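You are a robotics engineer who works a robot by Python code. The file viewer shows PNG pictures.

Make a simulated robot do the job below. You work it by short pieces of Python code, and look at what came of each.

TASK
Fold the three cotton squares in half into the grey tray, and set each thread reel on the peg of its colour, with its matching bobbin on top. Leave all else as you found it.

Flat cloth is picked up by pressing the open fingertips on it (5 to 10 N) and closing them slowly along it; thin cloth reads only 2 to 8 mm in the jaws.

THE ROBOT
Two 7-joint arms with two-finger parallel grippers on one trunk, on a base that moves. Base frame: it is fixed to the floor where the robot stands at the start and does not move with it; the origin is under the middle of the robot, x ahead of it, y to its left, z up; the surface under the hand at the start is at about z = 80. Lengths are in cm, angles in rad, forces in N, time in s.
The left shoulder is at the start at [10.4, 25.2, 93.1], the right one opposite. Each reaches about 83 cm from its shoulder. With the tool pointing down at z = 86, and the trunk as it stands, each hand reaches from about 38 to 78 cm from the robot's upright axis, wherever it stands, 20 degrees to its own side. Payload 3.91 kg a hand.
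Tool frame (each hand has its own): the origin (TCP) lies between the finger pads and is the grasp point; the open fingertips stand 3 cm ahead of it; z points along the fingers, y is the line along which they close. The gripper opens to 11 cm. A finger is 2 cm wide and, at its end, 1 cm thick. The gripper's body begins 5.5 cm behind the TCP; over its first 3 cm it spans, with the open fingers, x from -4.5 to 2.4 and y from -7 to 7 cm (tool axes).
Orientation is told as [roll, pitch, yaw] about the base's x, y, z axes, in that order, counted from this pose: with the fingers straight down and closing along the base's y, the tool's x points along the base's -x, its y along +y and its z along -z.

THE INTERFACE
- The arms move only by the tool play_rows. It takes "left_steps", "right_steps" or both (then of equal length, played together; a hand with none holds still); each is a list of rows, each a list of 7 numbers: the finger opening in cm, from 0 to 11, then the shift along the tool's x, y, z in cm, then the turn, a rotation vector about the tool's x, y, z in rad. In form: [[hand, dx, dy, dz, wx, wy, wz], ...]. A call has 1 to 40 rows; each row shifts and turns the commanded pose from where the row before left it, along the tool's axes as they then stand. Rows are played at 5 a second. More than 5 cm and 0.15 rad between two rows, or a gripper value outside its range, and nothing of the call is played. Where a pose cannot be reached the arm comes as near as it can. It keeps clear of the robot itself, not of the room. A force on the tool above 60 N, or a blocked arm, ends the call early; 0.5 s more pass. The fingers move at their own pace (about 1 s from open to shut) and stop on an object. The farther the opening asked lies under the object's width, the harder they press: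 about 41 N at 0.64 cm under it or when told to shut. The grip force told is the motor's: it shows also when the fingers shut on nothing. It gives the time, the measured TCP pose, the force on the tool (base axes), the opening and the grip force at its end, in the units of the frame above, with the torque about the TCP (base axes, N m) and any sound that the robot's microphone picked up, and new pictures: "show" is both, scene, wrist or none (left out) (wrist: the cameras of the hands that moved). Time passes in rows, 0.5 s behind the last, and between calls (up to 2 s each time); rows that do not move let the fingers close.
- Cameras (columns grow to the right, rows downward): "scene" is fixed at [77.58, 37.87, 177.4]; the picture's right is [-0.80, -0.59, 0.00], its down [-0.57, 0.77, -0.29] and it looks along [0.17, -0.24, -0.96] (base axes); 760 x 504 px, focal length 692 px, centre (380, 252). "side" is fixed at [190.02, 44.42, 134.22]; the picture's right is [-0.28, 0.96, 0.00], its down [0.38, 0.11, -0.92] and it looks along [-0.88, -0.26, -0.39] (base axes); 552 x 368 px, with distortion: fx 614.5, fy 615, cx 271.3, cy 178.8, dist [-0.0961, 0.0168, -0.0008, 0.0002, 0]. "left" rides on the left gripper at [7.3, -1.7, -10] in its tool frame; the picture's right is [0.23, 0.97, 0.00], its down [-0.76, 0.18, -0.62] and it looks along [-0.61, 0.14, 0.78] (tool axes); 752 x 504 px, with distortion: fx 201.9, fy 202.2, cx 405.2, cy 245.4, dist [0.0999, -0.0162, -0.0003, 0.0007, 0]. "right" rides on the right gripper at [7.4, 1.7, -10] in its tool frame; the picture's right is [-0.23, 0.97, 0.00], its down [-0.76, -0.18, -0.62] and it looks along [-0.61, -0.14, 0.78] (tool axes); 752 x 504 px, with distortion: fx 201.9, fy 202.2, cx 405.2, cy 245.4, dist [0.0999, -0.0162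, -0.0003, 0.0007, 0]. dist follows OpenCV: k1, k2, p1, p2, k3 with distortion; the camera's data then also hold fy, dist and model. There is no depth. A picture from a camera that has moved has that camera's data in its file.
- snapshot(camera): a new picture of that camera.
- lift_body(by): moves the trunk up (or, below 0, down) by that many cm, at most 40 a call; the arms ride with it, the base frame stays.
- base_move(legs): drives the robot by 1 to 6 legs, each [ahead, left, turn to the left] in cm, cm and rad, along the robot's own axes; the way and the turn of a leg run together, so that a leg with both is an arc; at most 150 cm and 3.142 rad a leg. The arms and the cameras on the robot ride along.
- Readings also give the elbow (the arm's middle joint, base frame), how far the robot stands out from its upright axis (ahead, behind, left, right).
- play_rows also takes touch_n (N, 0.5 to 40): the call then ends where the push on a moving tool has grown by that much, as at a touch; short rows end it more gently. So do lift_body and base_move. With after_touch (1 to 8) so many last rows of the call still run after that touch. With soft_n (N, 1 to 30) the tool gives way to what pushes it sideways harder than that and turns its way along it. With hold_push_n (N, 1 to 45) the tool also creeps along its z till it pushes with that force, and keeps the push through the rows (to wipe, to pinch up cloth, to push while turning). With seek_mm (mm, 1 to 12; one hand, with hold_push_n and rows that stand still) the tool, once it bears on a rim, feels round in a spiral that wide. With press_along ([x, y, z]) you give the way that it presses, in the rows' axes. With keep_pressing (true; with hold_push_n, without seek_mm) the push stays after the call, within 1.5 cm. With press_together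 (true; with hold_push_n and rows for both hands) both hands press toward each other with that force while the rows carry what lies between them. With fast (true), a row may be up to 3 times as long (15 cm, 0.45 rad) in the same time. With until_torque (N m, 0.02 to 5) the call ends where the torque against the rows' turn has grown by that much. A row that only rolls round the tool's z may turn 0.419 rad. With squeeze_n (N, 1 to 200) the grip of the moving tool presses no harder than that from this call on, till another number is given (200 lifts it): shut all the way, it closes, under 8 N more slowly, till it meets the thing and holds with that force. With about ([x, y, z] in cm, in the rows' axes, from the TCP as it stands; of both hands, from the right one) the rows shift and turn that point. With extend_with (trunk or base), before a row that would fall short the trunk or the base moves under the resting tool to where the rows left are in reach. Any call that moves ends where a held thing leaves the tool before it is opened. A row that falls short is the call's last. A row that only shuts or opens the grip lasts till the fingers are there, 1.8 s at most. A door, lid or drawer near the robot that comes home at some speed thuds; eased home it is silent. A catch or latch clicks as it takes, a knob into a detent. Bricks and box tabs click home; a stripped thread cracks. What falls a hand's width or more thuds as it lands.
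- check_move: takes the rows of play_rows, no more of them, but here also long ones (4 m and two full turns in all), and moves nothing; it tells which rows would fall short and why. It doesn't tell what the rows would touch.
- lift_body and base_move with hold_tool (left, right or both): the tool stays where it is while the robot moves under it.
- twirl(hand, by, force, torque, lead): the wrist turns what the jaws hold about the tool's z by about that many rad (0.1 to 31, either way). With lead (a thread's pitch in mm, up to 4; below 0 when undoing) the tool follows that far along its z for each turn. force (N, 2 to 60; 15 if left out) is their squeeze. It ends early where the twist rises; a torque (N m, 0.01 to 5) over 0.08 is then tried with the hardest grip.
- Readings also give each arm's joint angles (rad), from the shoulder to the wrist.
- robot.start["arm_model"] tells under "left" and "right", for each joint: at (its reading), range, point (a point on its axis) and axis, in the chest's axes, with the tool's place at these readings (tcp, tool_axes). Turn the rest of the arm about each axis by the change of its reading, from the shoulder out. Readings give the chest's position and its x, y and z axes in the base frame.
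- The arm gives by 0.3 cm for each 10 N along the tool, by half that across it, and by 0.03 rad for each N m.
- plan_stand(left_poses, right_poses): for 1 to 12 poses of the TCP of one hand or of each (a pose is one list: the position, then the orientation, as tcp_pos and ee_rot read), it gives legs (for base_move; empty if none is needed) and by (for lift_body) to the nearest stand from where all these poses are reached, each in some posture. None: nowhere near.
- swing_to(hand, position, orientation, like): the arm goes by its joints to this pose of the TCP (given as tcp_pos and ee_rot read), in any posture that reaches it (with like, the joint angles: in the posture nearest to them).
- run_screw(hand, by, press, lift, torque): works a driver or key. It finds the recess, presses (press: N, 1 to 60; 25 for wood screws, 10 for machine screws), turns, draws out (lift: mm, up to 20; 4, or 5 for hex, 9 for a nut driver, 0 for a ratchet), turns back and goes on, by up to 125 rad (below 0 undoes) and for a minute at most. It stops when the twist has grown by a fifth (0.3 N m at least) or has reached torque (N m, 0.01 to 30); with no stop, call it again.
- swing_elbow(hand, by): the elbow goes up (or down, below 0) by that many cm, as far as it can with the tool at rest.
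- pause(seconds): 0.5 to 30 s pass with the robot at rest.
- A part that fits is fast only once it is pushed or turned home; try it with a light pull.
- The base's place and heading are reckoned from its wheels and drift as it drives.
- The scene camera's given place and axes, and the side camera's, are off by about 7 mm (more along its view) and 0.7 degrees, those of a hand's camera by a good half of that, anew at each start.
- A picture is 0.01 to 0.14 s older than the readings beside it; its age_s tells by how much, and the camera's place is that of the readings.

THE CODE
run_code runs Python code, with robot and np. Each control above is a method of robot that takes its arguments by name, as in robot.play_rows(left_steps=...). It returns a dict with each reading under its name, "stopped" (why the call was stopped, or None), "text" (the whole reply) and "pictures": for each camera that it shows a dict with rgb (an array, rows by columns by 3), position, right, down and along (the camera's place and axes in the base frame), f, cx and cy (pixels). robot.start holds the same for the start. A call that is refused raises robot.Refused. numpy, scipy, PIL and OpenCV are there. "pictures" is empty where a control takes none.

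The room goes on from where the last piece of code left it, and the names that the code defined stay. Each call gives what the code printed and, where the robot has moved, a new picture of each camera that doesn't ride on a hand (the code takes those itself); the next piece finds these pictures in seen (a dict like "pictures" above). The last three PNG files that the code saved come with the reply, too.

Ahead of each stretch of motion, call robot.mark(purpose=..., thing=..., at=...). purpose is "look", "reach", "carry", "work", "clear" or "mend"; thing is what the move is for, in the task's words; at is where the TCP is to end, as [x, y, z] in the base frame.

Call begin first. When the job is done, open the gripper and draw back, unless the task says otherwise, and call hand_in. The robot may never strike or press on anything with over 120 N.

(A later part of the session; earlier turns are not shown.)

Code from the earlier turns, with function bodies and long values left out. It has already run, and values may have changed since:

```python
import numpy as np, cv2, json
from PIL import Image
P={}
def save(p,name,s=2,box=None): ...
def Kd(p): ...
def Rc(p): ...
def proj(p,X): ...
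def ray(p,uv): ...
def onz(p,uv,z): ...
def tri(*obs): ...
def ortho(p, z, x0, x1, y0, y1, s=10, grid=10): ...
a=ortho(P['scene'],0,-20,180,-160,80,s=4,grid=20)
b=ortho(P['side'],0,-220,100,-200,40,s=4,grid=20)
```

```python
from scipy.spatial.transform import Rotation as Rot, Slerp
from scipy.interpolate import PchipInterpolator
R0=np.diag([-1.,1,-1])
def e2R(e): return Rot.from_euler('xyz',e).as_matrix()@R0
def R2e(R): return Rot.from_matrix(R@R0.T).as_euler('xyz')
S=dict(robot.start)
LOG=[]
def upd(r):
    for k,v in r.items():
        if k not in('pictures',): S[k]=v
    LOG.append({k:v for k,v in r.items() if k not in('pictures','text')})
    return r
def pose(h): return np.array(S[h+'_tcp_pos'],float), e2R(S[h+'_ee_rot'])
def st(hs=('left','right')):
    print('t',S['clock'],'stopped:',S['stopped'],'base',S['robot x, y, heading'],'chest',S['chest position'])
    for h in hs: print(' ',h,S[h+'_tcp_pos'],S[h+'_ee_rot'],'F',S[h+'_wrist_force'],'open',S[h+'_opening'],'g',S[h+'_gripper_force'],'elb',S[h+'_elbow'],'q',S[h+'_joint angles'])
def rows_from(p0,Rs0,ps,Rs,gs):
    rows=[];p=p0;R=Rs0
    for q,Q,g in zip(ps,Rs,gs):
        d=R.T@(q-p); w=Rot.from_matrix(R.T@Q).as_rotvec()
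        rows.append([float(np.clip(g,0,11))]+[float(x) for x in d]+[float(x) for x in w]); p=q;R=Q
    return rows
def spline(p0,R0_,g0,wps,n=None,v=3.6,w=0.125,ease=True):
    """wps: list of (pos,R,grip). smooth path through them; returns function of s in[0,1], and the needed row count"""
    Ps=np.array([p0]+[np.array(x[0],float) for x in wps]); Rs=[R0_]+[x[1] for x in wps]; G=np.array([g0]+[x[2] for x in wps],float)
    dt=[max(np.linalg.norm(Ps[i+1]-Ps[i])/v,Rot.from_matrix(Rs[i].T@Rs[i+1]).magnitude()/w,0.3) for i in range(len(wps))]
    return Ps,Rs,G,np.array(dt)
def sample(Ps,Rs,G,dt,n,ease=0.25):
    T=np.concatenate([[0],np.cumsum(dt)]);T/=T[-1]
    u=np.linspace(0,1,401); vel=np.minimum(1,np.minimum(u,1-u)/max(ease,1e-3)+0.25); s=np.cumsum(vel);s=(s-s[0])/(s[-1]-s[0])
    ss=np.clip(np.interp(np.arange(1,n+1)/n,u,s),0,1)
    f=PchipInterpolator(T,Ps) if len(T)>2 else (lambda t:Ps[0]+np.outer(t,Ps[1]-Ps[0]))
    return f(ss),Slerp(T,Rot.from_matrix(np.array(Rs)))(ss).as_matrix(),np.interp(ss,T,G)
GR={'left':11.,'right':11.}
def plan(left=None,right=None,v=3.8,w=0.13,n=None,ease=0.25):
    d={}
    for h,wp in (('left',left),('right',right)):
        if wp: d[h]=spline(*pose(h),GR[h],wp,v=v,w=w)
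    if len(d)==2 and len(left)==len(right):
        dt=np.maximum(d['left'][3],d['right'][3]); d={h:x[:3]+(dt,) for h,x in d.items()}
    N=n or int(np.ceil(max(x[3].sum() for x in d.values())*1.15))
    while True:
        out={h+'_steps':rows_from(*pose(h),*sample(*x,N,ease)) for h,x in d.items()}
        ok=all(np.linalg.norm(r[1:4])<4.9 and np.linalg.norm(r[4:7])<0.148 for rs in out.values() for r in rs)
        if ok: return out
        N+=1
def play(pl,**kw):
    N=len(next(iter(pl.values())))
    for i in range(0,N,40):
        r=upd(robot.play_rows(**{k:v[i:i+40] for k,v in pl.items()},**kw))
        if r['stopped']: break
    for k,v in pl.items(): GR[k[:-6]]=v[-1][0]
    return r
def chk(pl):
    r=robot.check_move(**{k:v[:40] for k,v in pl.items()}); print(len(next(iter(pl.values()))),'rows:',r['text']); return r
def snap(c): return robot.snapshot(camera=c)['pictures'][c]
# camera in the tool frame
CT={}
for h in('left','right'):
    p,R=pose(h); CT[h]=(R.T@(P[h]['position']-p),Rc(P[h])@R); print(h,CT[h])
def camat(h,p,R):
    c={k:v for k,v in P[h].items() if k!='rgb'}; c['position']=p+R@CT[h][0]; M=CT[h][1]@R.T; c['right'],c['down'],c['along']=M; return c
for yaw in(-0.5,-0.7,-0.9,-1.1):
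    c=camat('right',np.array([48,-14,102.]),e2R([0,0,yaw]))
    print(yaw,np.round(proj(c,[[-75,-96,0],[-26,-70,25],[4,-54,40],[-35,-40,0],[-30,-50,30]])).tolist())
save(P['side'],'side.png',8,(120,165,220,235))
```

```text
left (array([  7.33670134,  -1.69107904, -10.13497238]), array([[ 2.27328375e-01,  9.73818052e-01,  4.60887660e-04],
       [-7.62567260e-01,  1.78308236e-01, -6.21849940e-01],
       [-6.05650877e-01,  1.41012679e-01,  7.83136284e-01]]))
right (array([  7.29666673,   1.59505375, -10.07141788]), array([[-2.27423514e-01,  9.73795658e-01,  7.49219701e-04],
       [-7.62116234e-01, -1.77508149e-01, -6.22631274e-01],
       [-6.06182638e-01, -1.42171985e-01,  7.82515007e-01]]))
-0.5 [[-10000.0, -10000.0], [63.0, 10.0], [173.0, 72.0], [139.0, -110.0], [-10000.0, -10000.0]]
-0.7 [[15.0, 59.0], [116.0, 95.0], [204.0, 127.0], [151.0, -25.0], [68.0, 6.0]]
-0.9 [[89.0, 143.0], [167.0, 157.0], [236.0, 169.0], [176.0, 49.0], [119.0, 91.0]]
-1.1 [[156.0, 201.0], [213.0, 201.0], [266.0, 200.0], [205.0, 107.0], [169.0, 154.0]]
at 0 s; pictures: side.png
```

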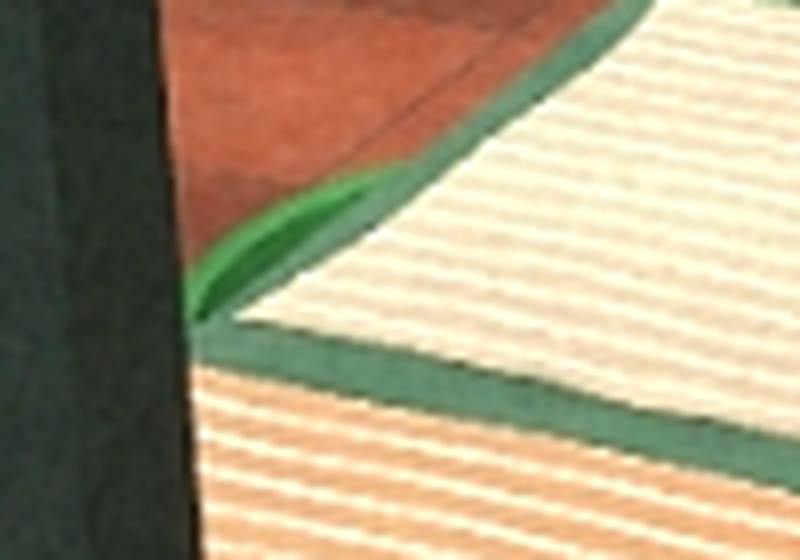

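```python
Rg=e2R([0,0,-np.pi/2])
pl=plan(left=[([46,10,99],Rg,5)],right=[([46,-10,99],Rg,5)])
chk(pl)
# own kinematics
AM=robot.start['arm_model']
def fk(h,q,cp=None,cR=None,full=False):
    m=AM[h]; cp=np.array(S['chest position']) if cp is None else cp; cR=np.array(S['chest axes']).T if cR is None else cR
    R=np.eye(3);t=np.zeros(3);pts=[]
    for i in range(7):
        a=np.array(m['axis'][i]);a=a/np.linalg.norm(a);p=np.array(m['point'][i])
        pts.append(cp+cR@(R@p+t))
        Ri=Rot.from_rotvec(a*(q[i]-m['at'][i])).as_matrix(); t=R@(p-Ri@p)+t; R=R@Ri
    p=cp+cR@(R@np.array(m['tcp'])+t); Q=cR@R@np.array(m['tool_axes']).T
    return (p,Q,np.array(pts)) if full else (p,Q)
print(fk('left',S['left_joint angles'],full=True))
for kw in [dict(left_poses=[[65,10,83,0,0,-1.57]],right_poses=[[65,-10,83,0,0,-1.57]]),dict(left_poses=[[40,10,83,0,0,-1.57],[70,10,93,0,0,-1.57]],right_poses=[[40,-10,83,0,0,-1.57],[70,-10,93,0,0,-1.57]])]:
    print(robot.plan_stand(**kw)['text'])
```

```text
14 rows: every row is in reach
(array([40.4798257 , 26.03943131, 96.35405258]), array([[-9.99997840e-01, -3.67381648e-03, -7.48367199e-04],
       [-3.67284349e-03,  1.00000163e+00, -2.77553258e-03],
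       [ 7.46309248e-04, -2.73925245e-03, -1.00000073e+00]]), array([[ 10.3638    ,  18.21      ,  93.1186    ],
       [ 10.3638    ,  25.21      ,  93.1186    ],
       [ 14.9564735 ,  33.6355579 ,  95.87292767],
       [ 27.64535277,  51.7030704 , 103.88572026],
       [ 33.23674931,  44.46993305, 108.57711992],
       [ 40.49223194,  26.09566705, 115.35076834],
       [ 40.48341869,  26.07965167, 109.85158883]]))
legs: [[7.5, 7.5, 0.0]]
by: 0.0
legs: [[7.5, 7.5, 0.0]]
by: 10.0
at 0 s; pictures: scene, side
```

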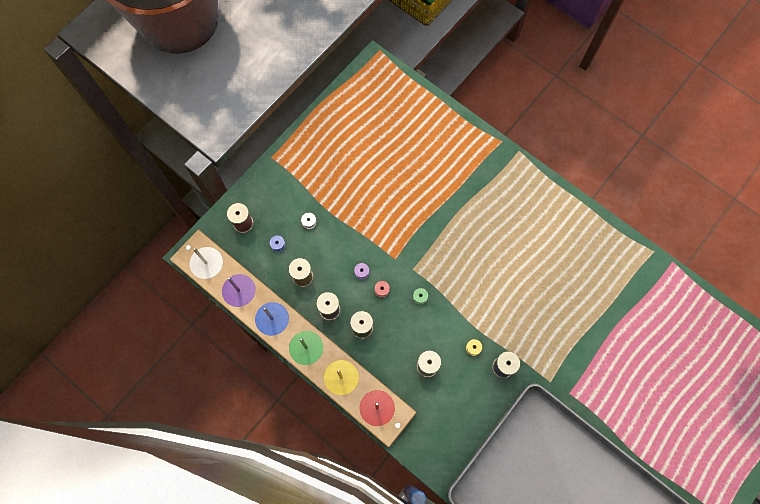

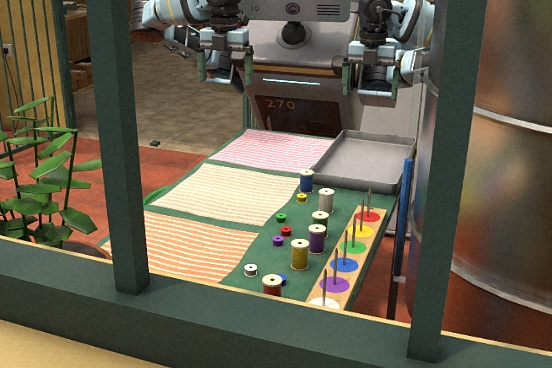

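```python
robot.mark(purpose='reach',thing='pink cotton square',at=[46,-10,99])
play(pl); st(); print(S['stands out'])
L1=snap('left');R1=snap('right')
save(L1,'left.png');save(R1,'right.png')
Image.fromarray(ortho(R1,0,-120,160,-200,30,s=4,grid=20)).save('o1.png')
```

```text
t 3.5 stopped: None base [-0.07, 0.01, -0.002] chest [8.81, 0.02, 94.42]
  left [45.96, 10.0, 98.97] [-0.002, -0.003, -1.572] F [0.0, 0.1, 0.1] open 4.9 g 0.0 elb [39.12, 37.29, 105.2] q [2.627, 0.456, -1.26, 1.735, 2.007, -1.955, -0.154]
  right [46.01, -10.01, 99.02] [0.004, -0.002, -1.572] F [0.2, 0.1, 0.1] open 4.9 g 0.1 elb [35.9, -38.21, 110.38] q [2.85, 0.489, -1.548, 1.735, -1.0, 1.768, -0.258]
[52.0, 32.0, 44.0, 44.0]
at 4 s; pictures: scene, side, left.png, right.png, o1.png
```

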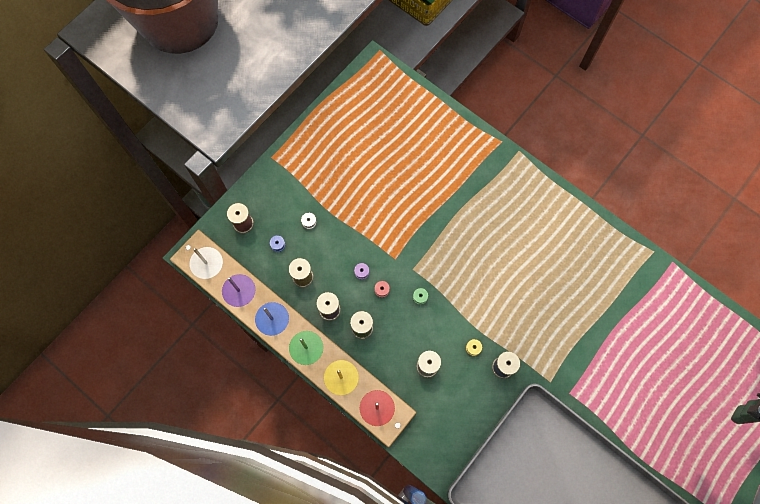

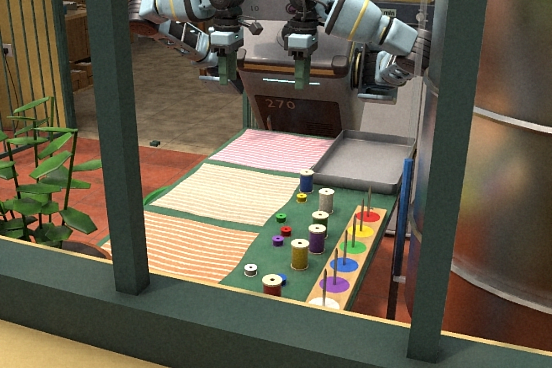

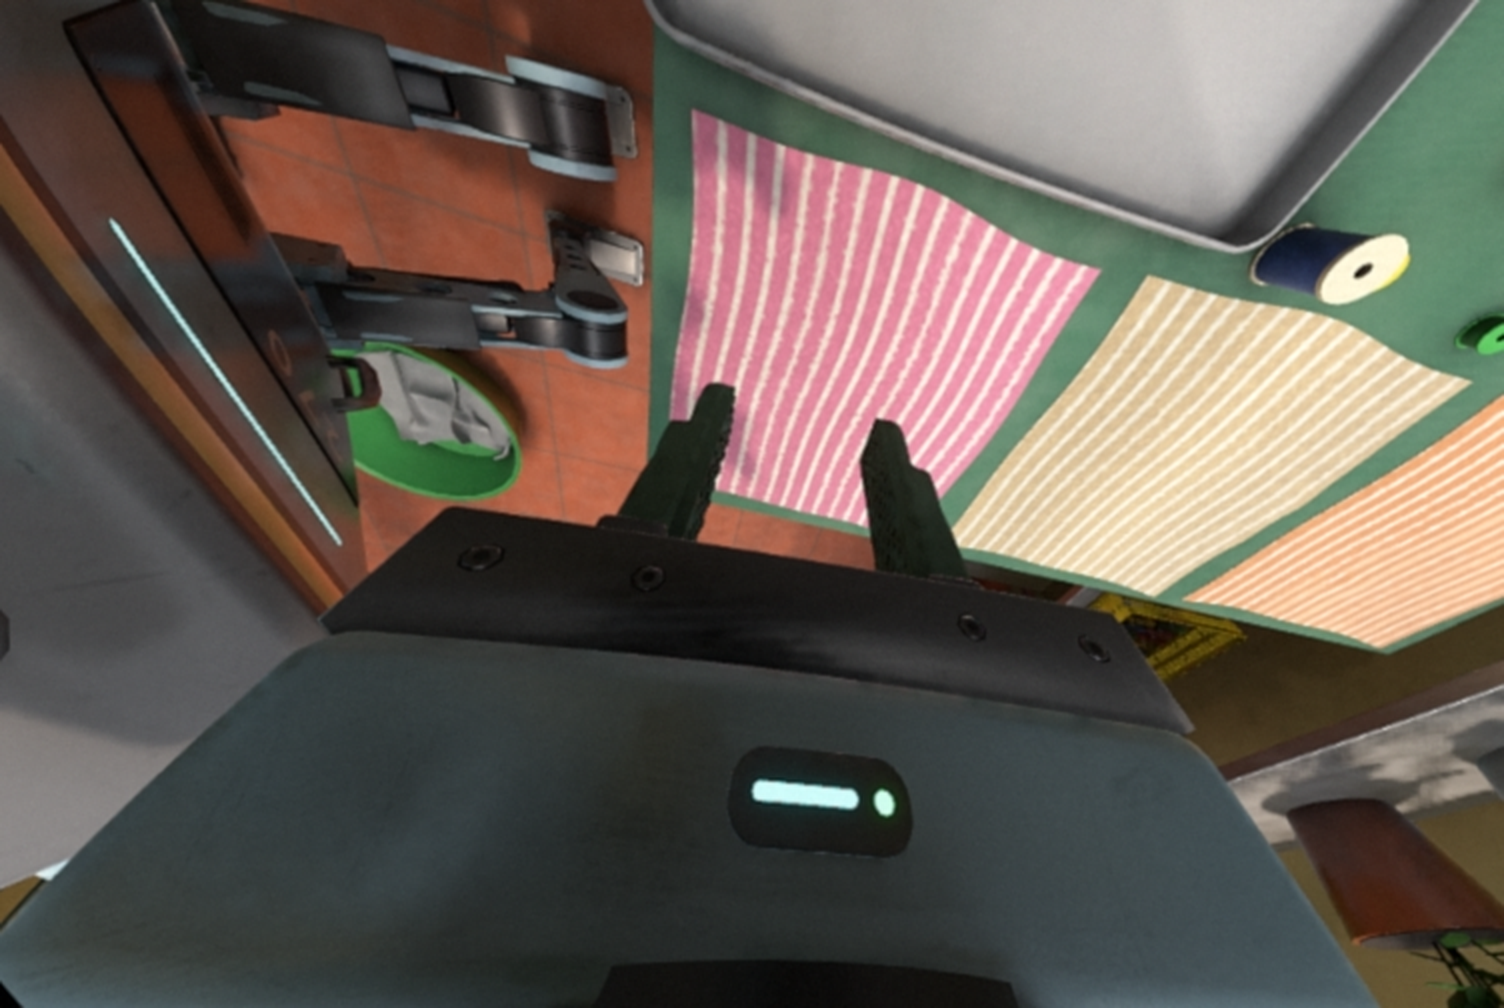

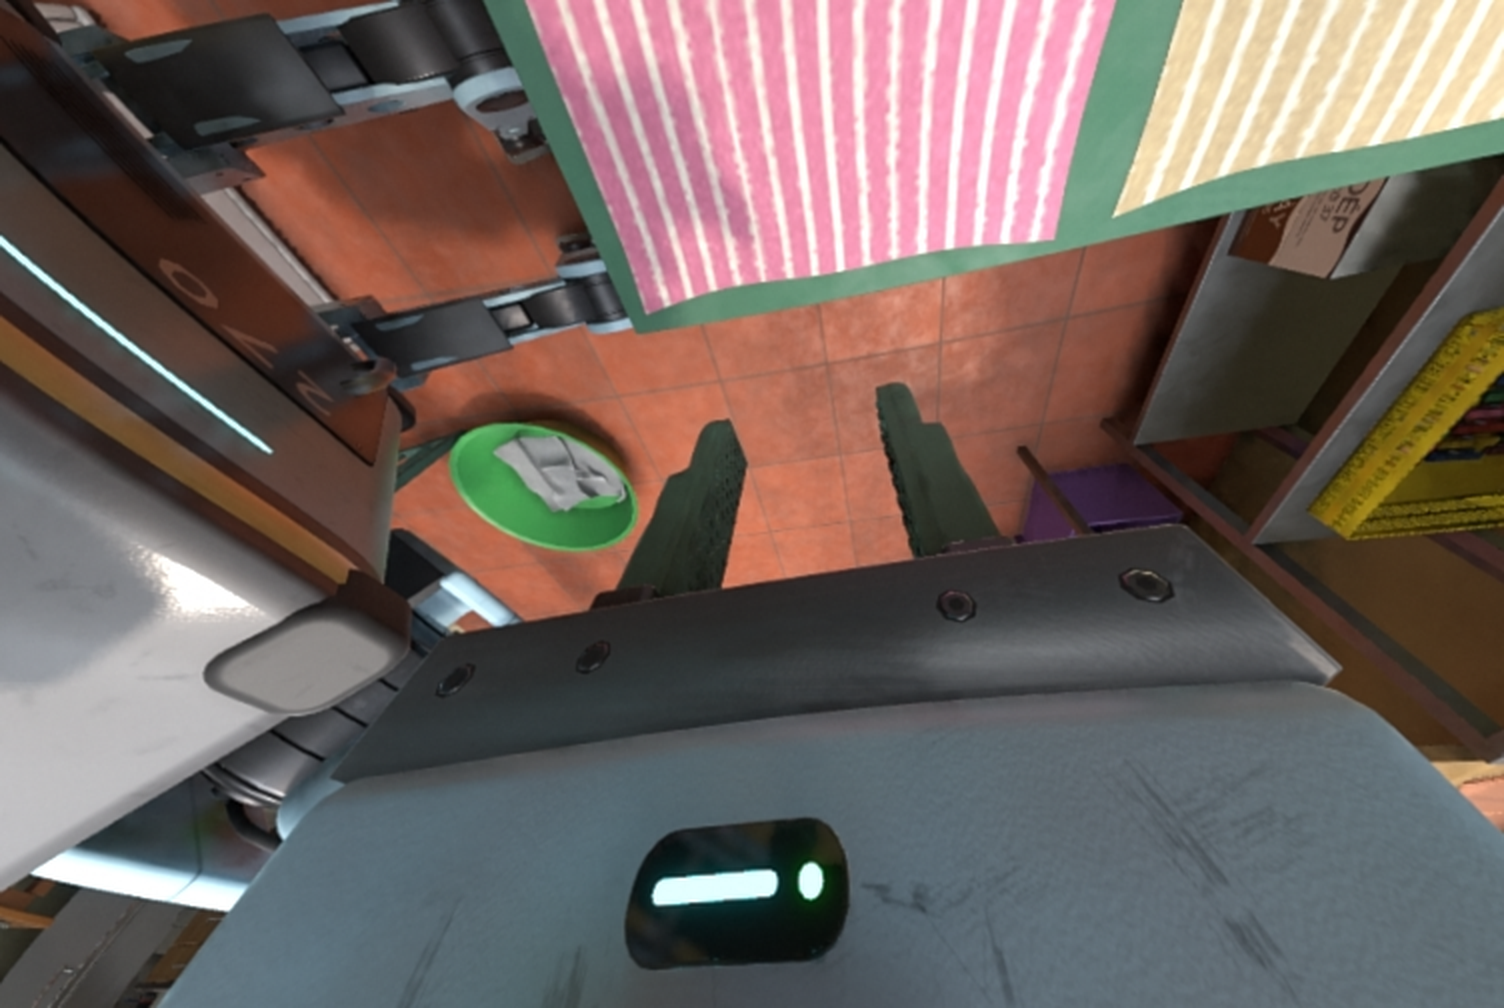

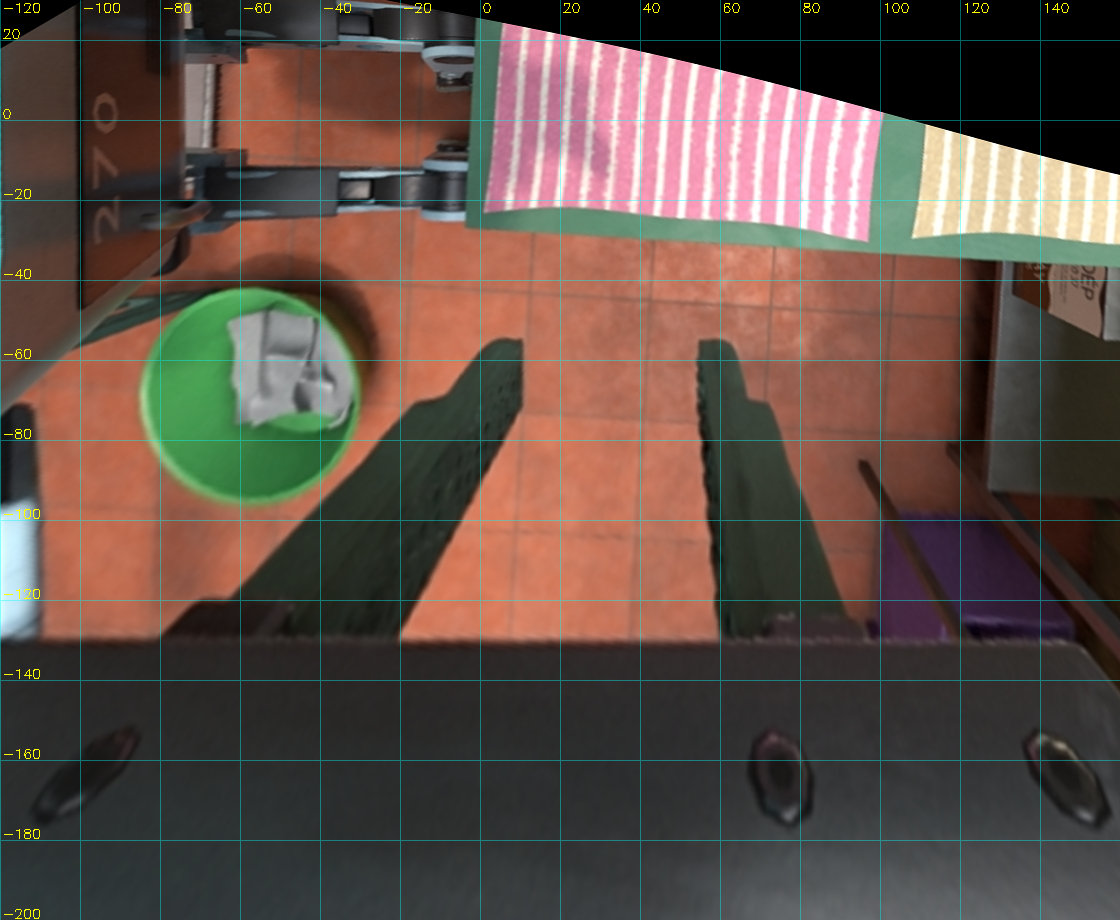

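```python
h2=lambda u,v:(u/2-0.25,v/2-0.25)
h3=lambda u,v:(u/3-1/3,v/3-1/3)
print('lightbar R end',tri((L1,h2(340,545)),(R1,h2(270,452)),(P['side'],h3(790,238))))
print('panel top R',tri((L1,h2(357,505)),(R1,h2(372,465)),(P['side'],h3(765,286))))
print('toes',onz(L1,h2(640,258),2),onz(L1,h2(635,120),2))
def ony(p,uv,y):
    v=ray(p,uv); o=np.array(p['position']); return o+v*(y-o[1])/v[1]
print('R knee',ony(L1,h2(628,330),-12),ony(R1,h2(625,310),-12),tri((L1,h2(595,300)),(R1,h2(585,255))))
print('thigh root',tri((L1,h2(475,330)),(R1,h2(500,335))))
print('pink corners',tri((L1,h2(694,110)),(P['left'],h2(659,228))), tri((L1,h2(1101,269)),(P['right'],h2(1167,393)),(P['scene'],h2(1140,788))))
print('tan corner',tri((L1,h2(1148,276)),(P['right'],h2(1157,427)),(P['scene'],h2(1102,763))))
print('tan corner2',tri((R1,h2(1114,217)),(P['right'],h2(834,465)),(P['scene'],h2(1308,505)),(P['left'],h2(300,495))))
print('pink corner3',tri((R1,h2(1054,240)),(P['right'],h2(825,437)),(P['scene'],h2(1345,524)),(P['left'],h2(273,467))))
print('blue reel top',tri((L1,h2(1363,270)),(P['scene'],h2(1017,725)),(P['side'],h3(920,515))))
print('tray rim corner',tri((L1,h2(1243,248)),(P['scene'],h2(1069,769)),(P['right'],h2(1214,461))))
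sc=P['scene'];sd=P['side']
for nm,a,b in[('white',(859,723),(980,573)),('green',(723,644),(960,643)),('purple',(655,606),(952,684)),('yellow',(599,537),(900,729)),('red',(475,426),(817,840)),('b_yellow',(948,694),(905,586)),('b_green',(841,591),(843,648)),('b_red',(764,577),(857,687)),('b_purple',(724,541),(834,716)),('b_white',(617,439),(752,802)),
  ('peg red base',(755,816),(1104,649)),('peg red tip',(754,807),(1111,560)),('peg purple base',(477,580),(1003,853)),('peg purple tip',(459,556),(1010,744)),('peg white tip',(390,498),(977,806))]:
    print(nm,tri((sc,h2(*a)),(sd,h3(*b))))
```

```text
lightbar R end (array([20.28532376, -7.87000548, 90.69938296]), [array([-7.6,  1.7]), array([ 1.2, -8.6]), array([-2.3, -0.4])])
panel top R (array([ 14.57009117, -12.20533198,  83.86052214]), [array([-5.7,  2.3]), array([-0.1, -6. ]), array([-1.8,  0.1])])
toes [10.45149209 -9.42003037  2.        ] [10.9826823 13.0262886  2.       ]
R knee [ 18.96904225 -12.          36.90237358] [ 22.00034193 -12.          54.41088982] (array([16.32725026, -6.32549492, 43.8539375 ]), [array([-3. ,  0.3]), array([ 2.5, -1.6])])
thigh root (array([  3.51896067, -12.01566591,  50.70190203]), [array([-3.8,  0.6]), array([ 2.8, -1.8])])
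pink corners (array([38.08483996, 17.18826813, 80.1455044 ]), [array([-1. ,  1.5]), array([1.4, 1.4])]) (array([62.35135129, 15.16294368, 80.66339829]), [array([-3.6,  5.1]), array([ 3.1, -1.2]), array([-2.6,  0.7])])
tan corner (array([65.31979666, 15.30385202, 80.64095694]), [array([-3.7,  5.3]), array([ 2.6, -1.1]), array([-2.4,  1.1])])
tan corner2 (array([63.44978759, -9.93223492, 80.01394495]), [array([-4.6,  1.5]), array([ 2.1, -0.6]), array([-3.8, -1.3]), array([-6.4,  0.2])])
pink corner3 (array([ 60.517238  , -10.1778782 ,  80.09503013]), [array([-3.2,  1.1]), array([2. , 0.1]), array([-3.8, -0.9]), array([-6.8, -1.2])])
blue reel top (array([71.71587151, 17.78690594, 84.740647  ]), [array([-5.9,  3.5]), array([-3.4,  3. ]), array([-1. , -1.3])])
tray rim corner (array([67.12999337, 17.54448556, 83.39524251]), [array([-1.4,  5.2]), array([-1.6,  1.3]), array([ 1.5, -1.7])])
white (array([80.09584085, 23.65323691, 84.36343272]), [array([-1.4,  2.5]), array([-1.9, -0.4])])
green (array([90.66699795, 24.65310271, 84.34053652]), [array([-1. ,  1.8]), array([-1.5, -0.3])])
purple (array([96.02259044, 25.30889671, 84.31189722]), [array([-1. ,  1.8]), array([-1.6, -0.3])])
yellow (array([102.17006178,  23.70934877,  84.34968556]), [array([-0.9,  1.6]), array([-1.5, -0.4])])
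red (array([114.42680748,  22.46750209,  84.35233507]), [array([-0.7,  1.3]), array([-1.4, -0.4])])
b_yellow (array([76.34930982, 17.75213302, 81.03128806]), [array([-1.1,  2.2]), array([-1.6, -0.4])])
b_green (array([86.6484706 , 16.12685559, 80.93343911]), [array([-1.,  2.]), array([-1.6, -0.4])])
b_red (array([91.69984293, 18.48804819, 80.94927326]), [array([-0.8,  1.5]), array([-1.3, -0.3])])
b_purple (array([95.61506939, 18.06724873, 80.90278105]), [array([-0.9,  1.7]), array([-1.5, -0.4])])
b_white (array([106.64102616,  16.48129474,  81.02679123]), [array([-0.7,  1.4]), array([-1.3, -0.4])])
peg red base (array([82.26435357, 32.44393531, 80.95738405]), [array([-1.3,  2.1]), array([-1.7, -0.2])])
peg red tip (array([82.33584379, 32.45517905, 87.29305996]), [array([-1.6,  2.6]), array([-2. , -0.3])])
peg purple base (array([108.08326026,  30.84424547,  81.117962  ]), [array([-0.8,  1.2]), array([-1.3, -0.2])])
peg purple tip (array([108.0281806 ,  30.84707489,  87.67041012]), [array([-1.1,  1.7]), array([-1.8, -0.3])])
peg white tip (array([114.42785641,  30.46844506,  87.66321684]), [array([-0.9,  1.5]), array([-1.6, -0.3])])
at 4 s; pictures: none, as the robot has not moved
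```

```python
def Rt(tilt,yaw=-np.pi/2,head=0):  # fingers lean ahead by tilt (robot frame)
    return Rot.from_euler('z',head).as_matrix()@Rot.from_euler('y',-tilt).as_matrix()@e2R([0,0,yaw])
def longrows(h,wps):
    return rows_from(*pose(h),[np.array(w[0],float) for w in wps],[w[1] for w in wps],[w[2] for w in wps])
def test(ur,vr,uc,d=9):
    f=lambda u,v,z:[v-vr,ur-u,z]
    out={}
    for h,s in(('left',-1),('right',1)):
        out[h+'_steps']=longrows(h,[(f(uc+s*d,6.6,90),Rt(0),5),(f(uc+s*d,6.6,83),Rt(0),5),(f(uc+s*d,6.6,97),Rt(0),0),(f(51+s*d,30,99),Rt(.35),0),(f(51+s*d,34,93),Rt(.45),0),(f(51+s*d,25,84.5),Rt(.5),0)])
    print(ur,vr,uc,robot.check_move(**out)['text'][:700]);print()
for a in[(50,-34,49),(62,-34,49),(62,-34,76.3),(69,-34,49),(69,-34,104),(80,-34,104),(88,-34,104)]: test(*a)
```

```text
50 -34 49 every row is in reach

62 -34 49 every row is in reach

62 -34 76.3 every row is in reach

69 -34 49 right hand would fall short: row 4, 5 (row 4: the arm would meet the robot's body; short by 5.2 cm and 0.07 rad; the last pose is in reach with the trunk moved by 10.0 cm; with extend_with the robot looks for a place from which the rows are in reach)

69 -34 104 left hand would fall short: row 1, 2, 3, 4 (row 1: the arm would meet the robot's body; short by 12.9 cm and 0.0 rad; another posture of the arm reaches the last pose; with extend_with the robot looks for a place from which the rows are in reach)
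right hand would fall short: row 3, 4, 5 (row 3: joint 1, 6 at its end (1 is at the shoulder); short by 4.0 cm and 0.0 rad; the last pose is in reach with the trunk moved by 10.0 cm; with extend_with the robot looks for a place from which the rows are in reach)

80 -34 104 left hand would fall short: row 1, 2, 3 (row 1: the arm would meet the robot's body; short by 1.7 cm and 0.0 rad; another posture of the arm reaches the last pose; with extend_with the robot looks for a place from which the rows are in reach)
right hand would fall short: row 4, 5, 6 (row 4: the arm would meet the robot's body; short by 11.8 cm and 0.07 rad; no clear posture reaches the last pose from here; it does with the base 7.1 cm ahead and 7.1 to the left and the trunk moved by 15.0; with extend_with the robot looks for a place from which the rows are in reach)

88 -34 104 right hand would fall short: row 4, 5, 6 (row 4: the arm would meet the robot's body; short by 19.2 cm and 0.122 rad; no clear posture reaches the last pose from here; it does with the base 14.1 cm ahead and 14.1 to the left and the trunk moved by 15.0; with extend_with the robot looks for a place from which the rows are in reach)
at 4 s; pictures: scene, side
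```

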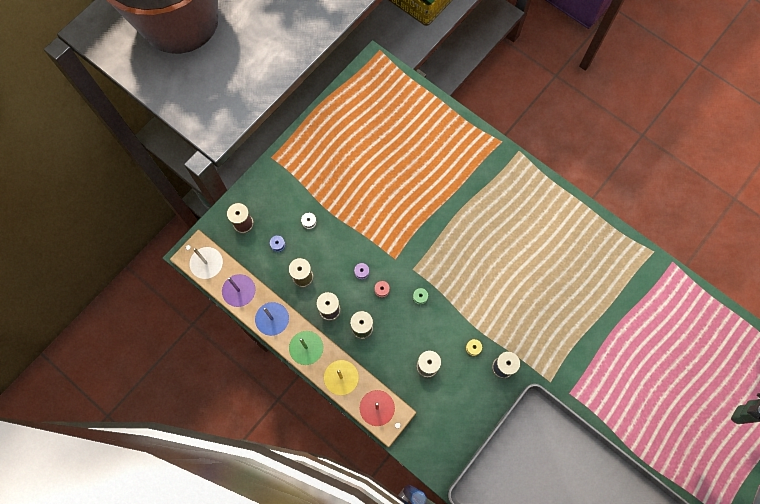

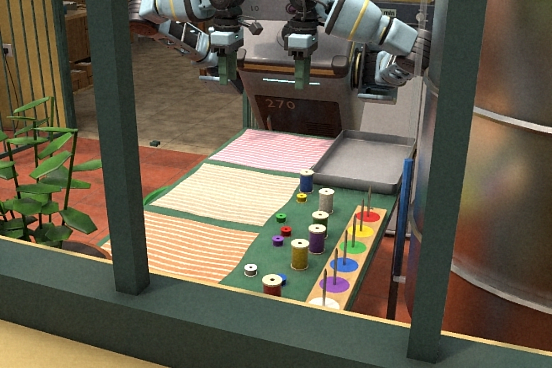

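```python
TH=-0.0628
U=np.array([np.cos(TH),np.sin(TH),0]);V=np.array([-np.sin(TH),np.cos(TH),0])
def T(u,v,z=0): return u*U+v*V+np.array([0,0,z])
def arc(frm,to):
    th=to[2]-frm[2]; d=np.array(to[:2])-np.array(frm[:2]); a=-frm[2]-th/2
    k=1 if abs(th)<1e-6 else (th/2)/np.sin(th/2)
    return [float(k*(np.cos(a)*d[0]-np.sin(a)*d[1])),float(k*(np.sin(a)*d[0]+np.cos(a)*d[1])),float(th)]
HEAD=np.pi/2+TH
A=T(59,-34)
robot.mark(purpose='reach',thing='pink cotton square',at=list(T(69,12,109)))
upd(robot.lift_body(by=10)); st(); print(S['chest axes'],S['stands out'])
b=S['robot x, y, heading']
legs=[arc(b,(4,-22,0)),arc((4,-22,0),(A[0],A[1],HEAD))];print(legs)
r=upd(robot.base_move(legs=legs)); st(); print(S['stands out'])
L2=snap('left');R2=snap('right')
save(L2,'left.png');save(R2,'right.png')
```

```text
t 5.3 stopped: None base [-0.06, 0.01, -0.002] chest [6.61, -0.01, 104.15]
  left [46.0, 9.96, 108.87] [-0.003, -0.002, -1.571] F [0.1, -0.1, 0.0] open 4.9 g 0.1 elb [37.79, 36.2, 113.9] q [2.484, 0.421, -1.216, 1.656, 1.939, -2.007, -0.201]
  right [46.07, -9.99, 108.96] [0.005, 0.0, -1.572] F [-0.1, 0.0, 0.1] open 4.9 g 0.0 elb [37.8, -36.32, 114.0] q [2.485, 0.422, -1.215, 1.658, -1.208, 2.009, -0.199]
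[[0.8281, 0.0, -0.5605], [0.0, 1.0, 0.0], [0.5605, 0.0, 0.8281]] [52.0, 32.0, 43.0, 43.0]
[[4.0820086466665755, -22.00593266333284, 0.002], [30.56361832667244, -52.327276944430615, 1.5079963267948966]]
t 12.3 stopped: None base [57.52, -38.03, 1.505] chest [58.29, -31.4, 104.17]
  left [51.12, 8.62, 108.95] [-0.004, -0.002, -0.072] F [0.1, 0.1, 0.0] open 4.9 g 0.0 elb [24.3, 2.32, 113.9] q [2.485, 0.422, -1.215, 1.656, 1.939, -2.007, -0.199]
  right [71.06, 7.25, 109.0] [0.005, 0.0, -0.072] F [-0.1, 0.1, 0.0] open 4.9 g 0.1 elb [96.62, -2.91, 113.99] q [2.487, 0.422, -1.215, 1.658, -1.208, 2.009, -0.199]
[52.0, 32.0, 43.0, 43.0]
at 12 s; pictures: scene, side, left.png, right.png
```

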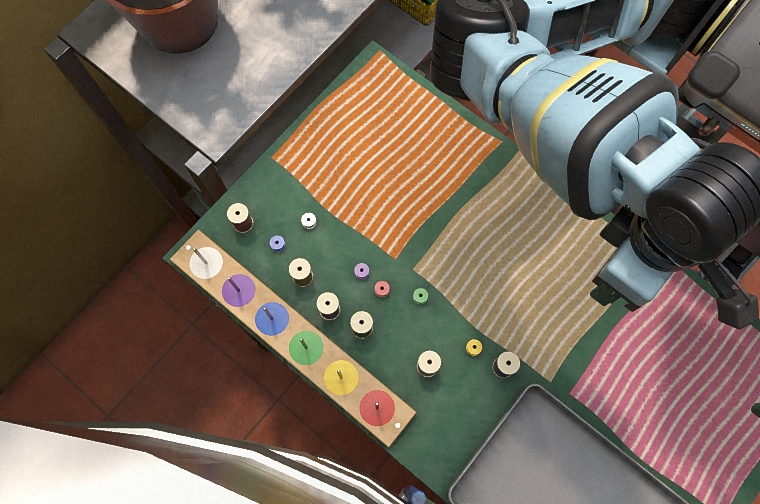

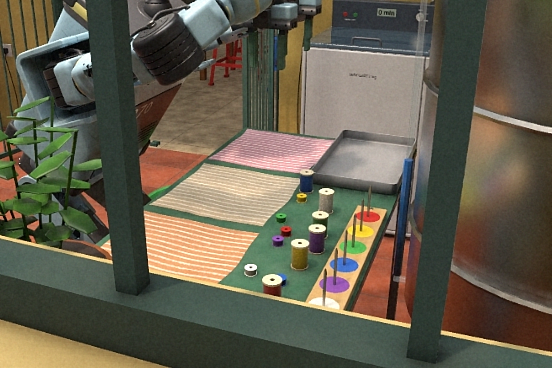

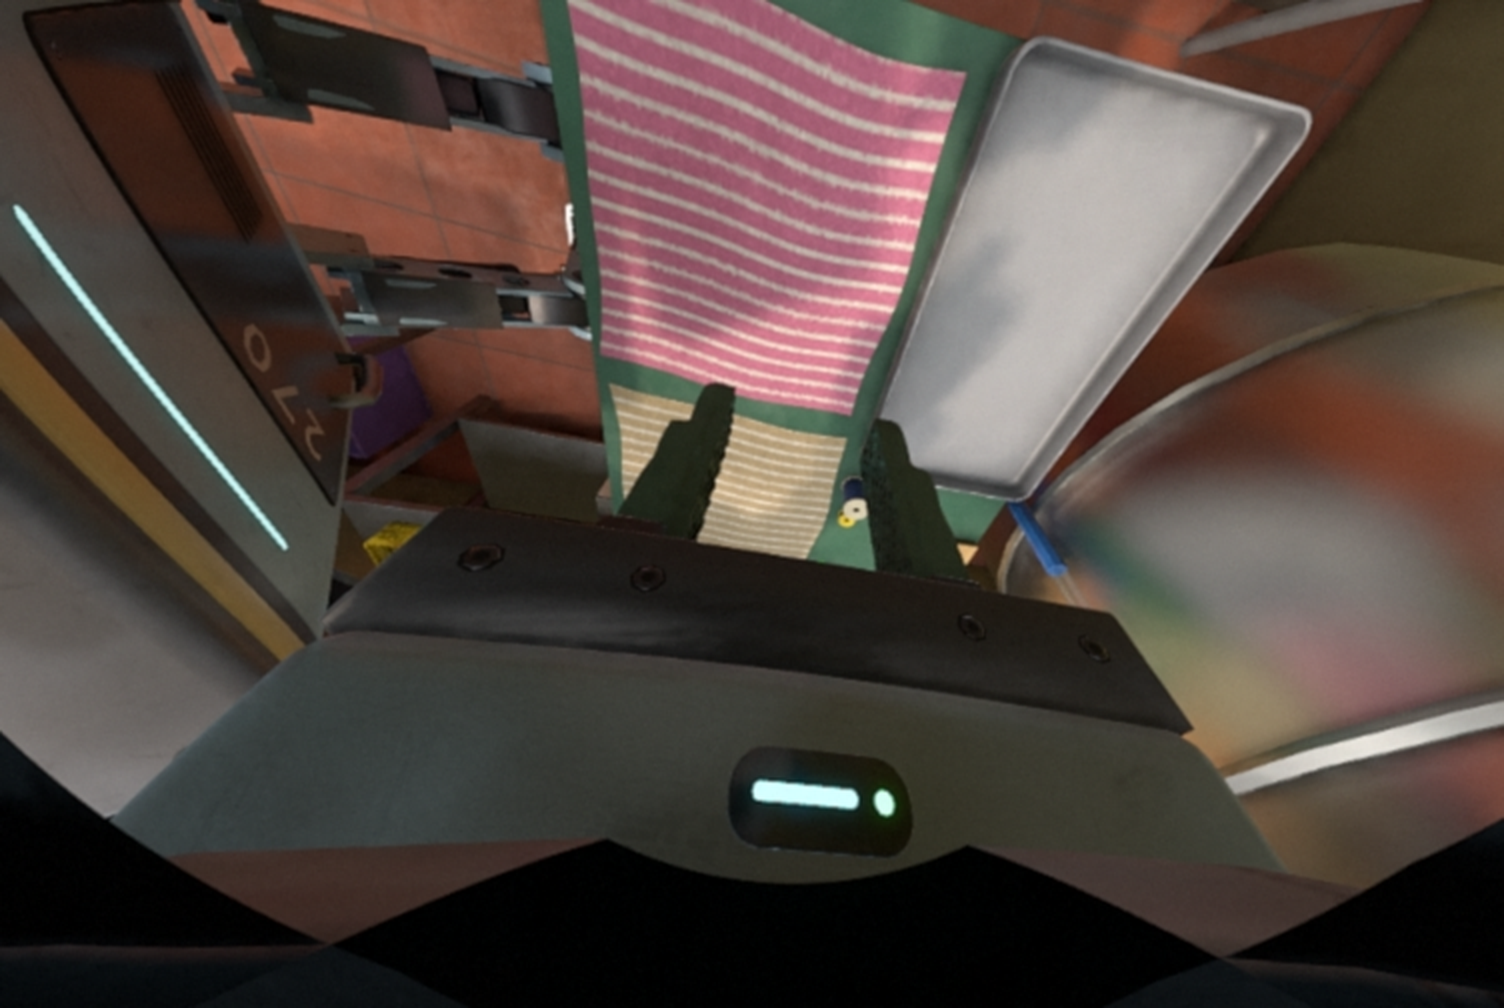

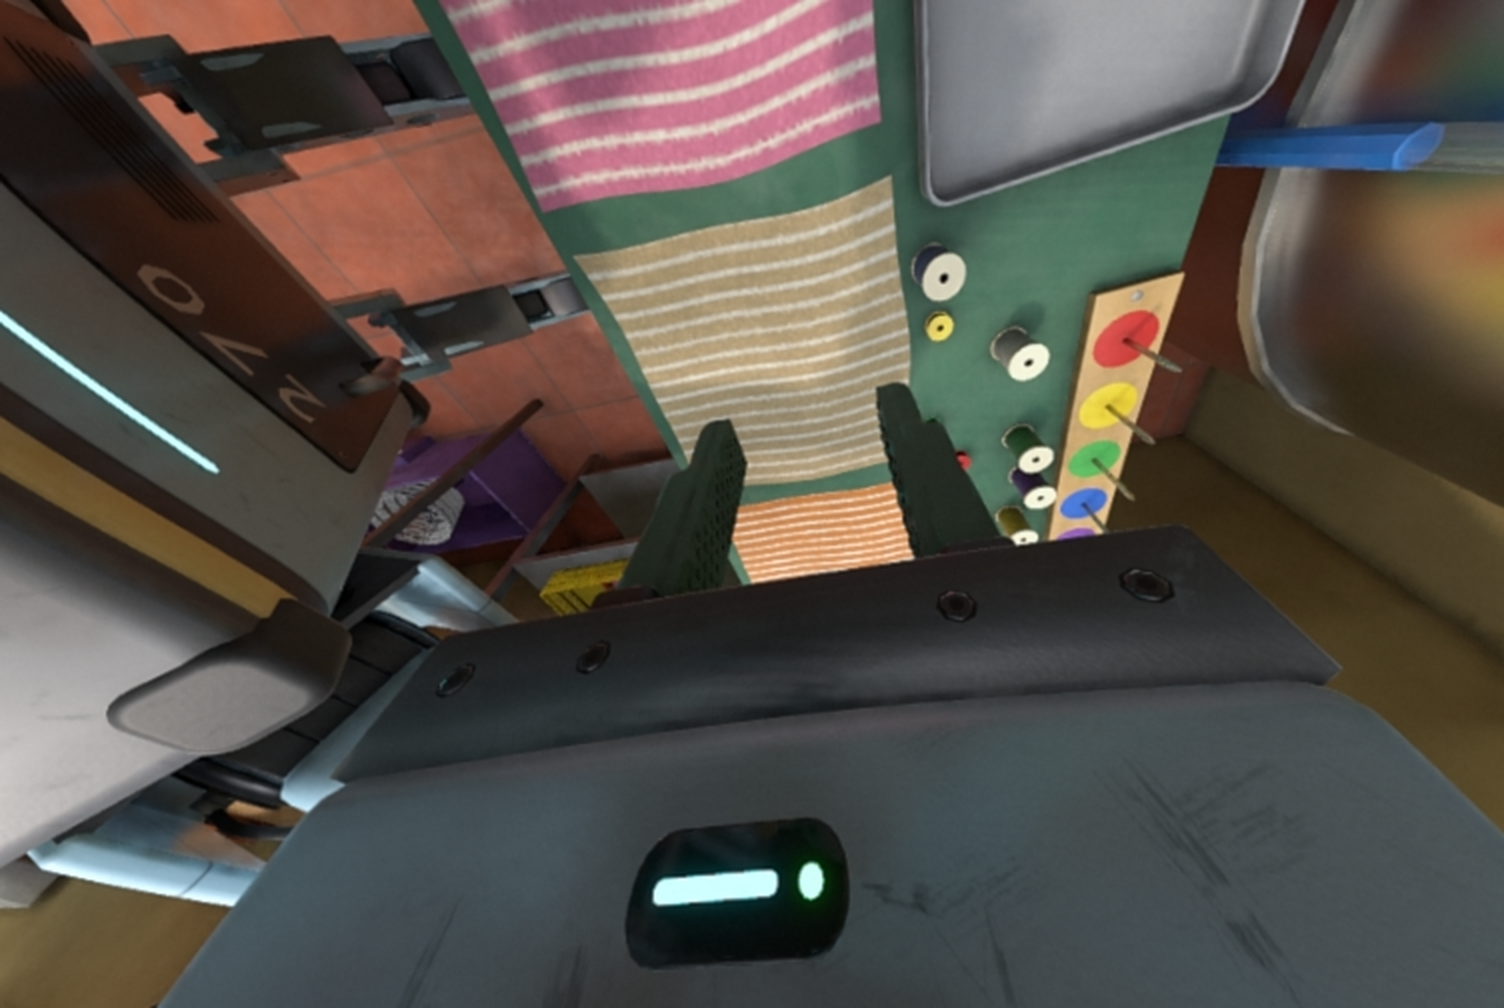

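```python
Image.fromarray(ortho(L2,80,28,82,-16,44,s=18,grid=5)).save('o1.png')
Image.fromarray(ortho(R2,80,50,110,-16,44,s=18,grid=5)).save('o2.png')
Image.fromarray(ortho(P['scene'],80,32,122,-16,44,s=16,grid=5)).save('o3.png')
```

```text
at 12 s; pictures: o1.png, o2.png, o3.png
```

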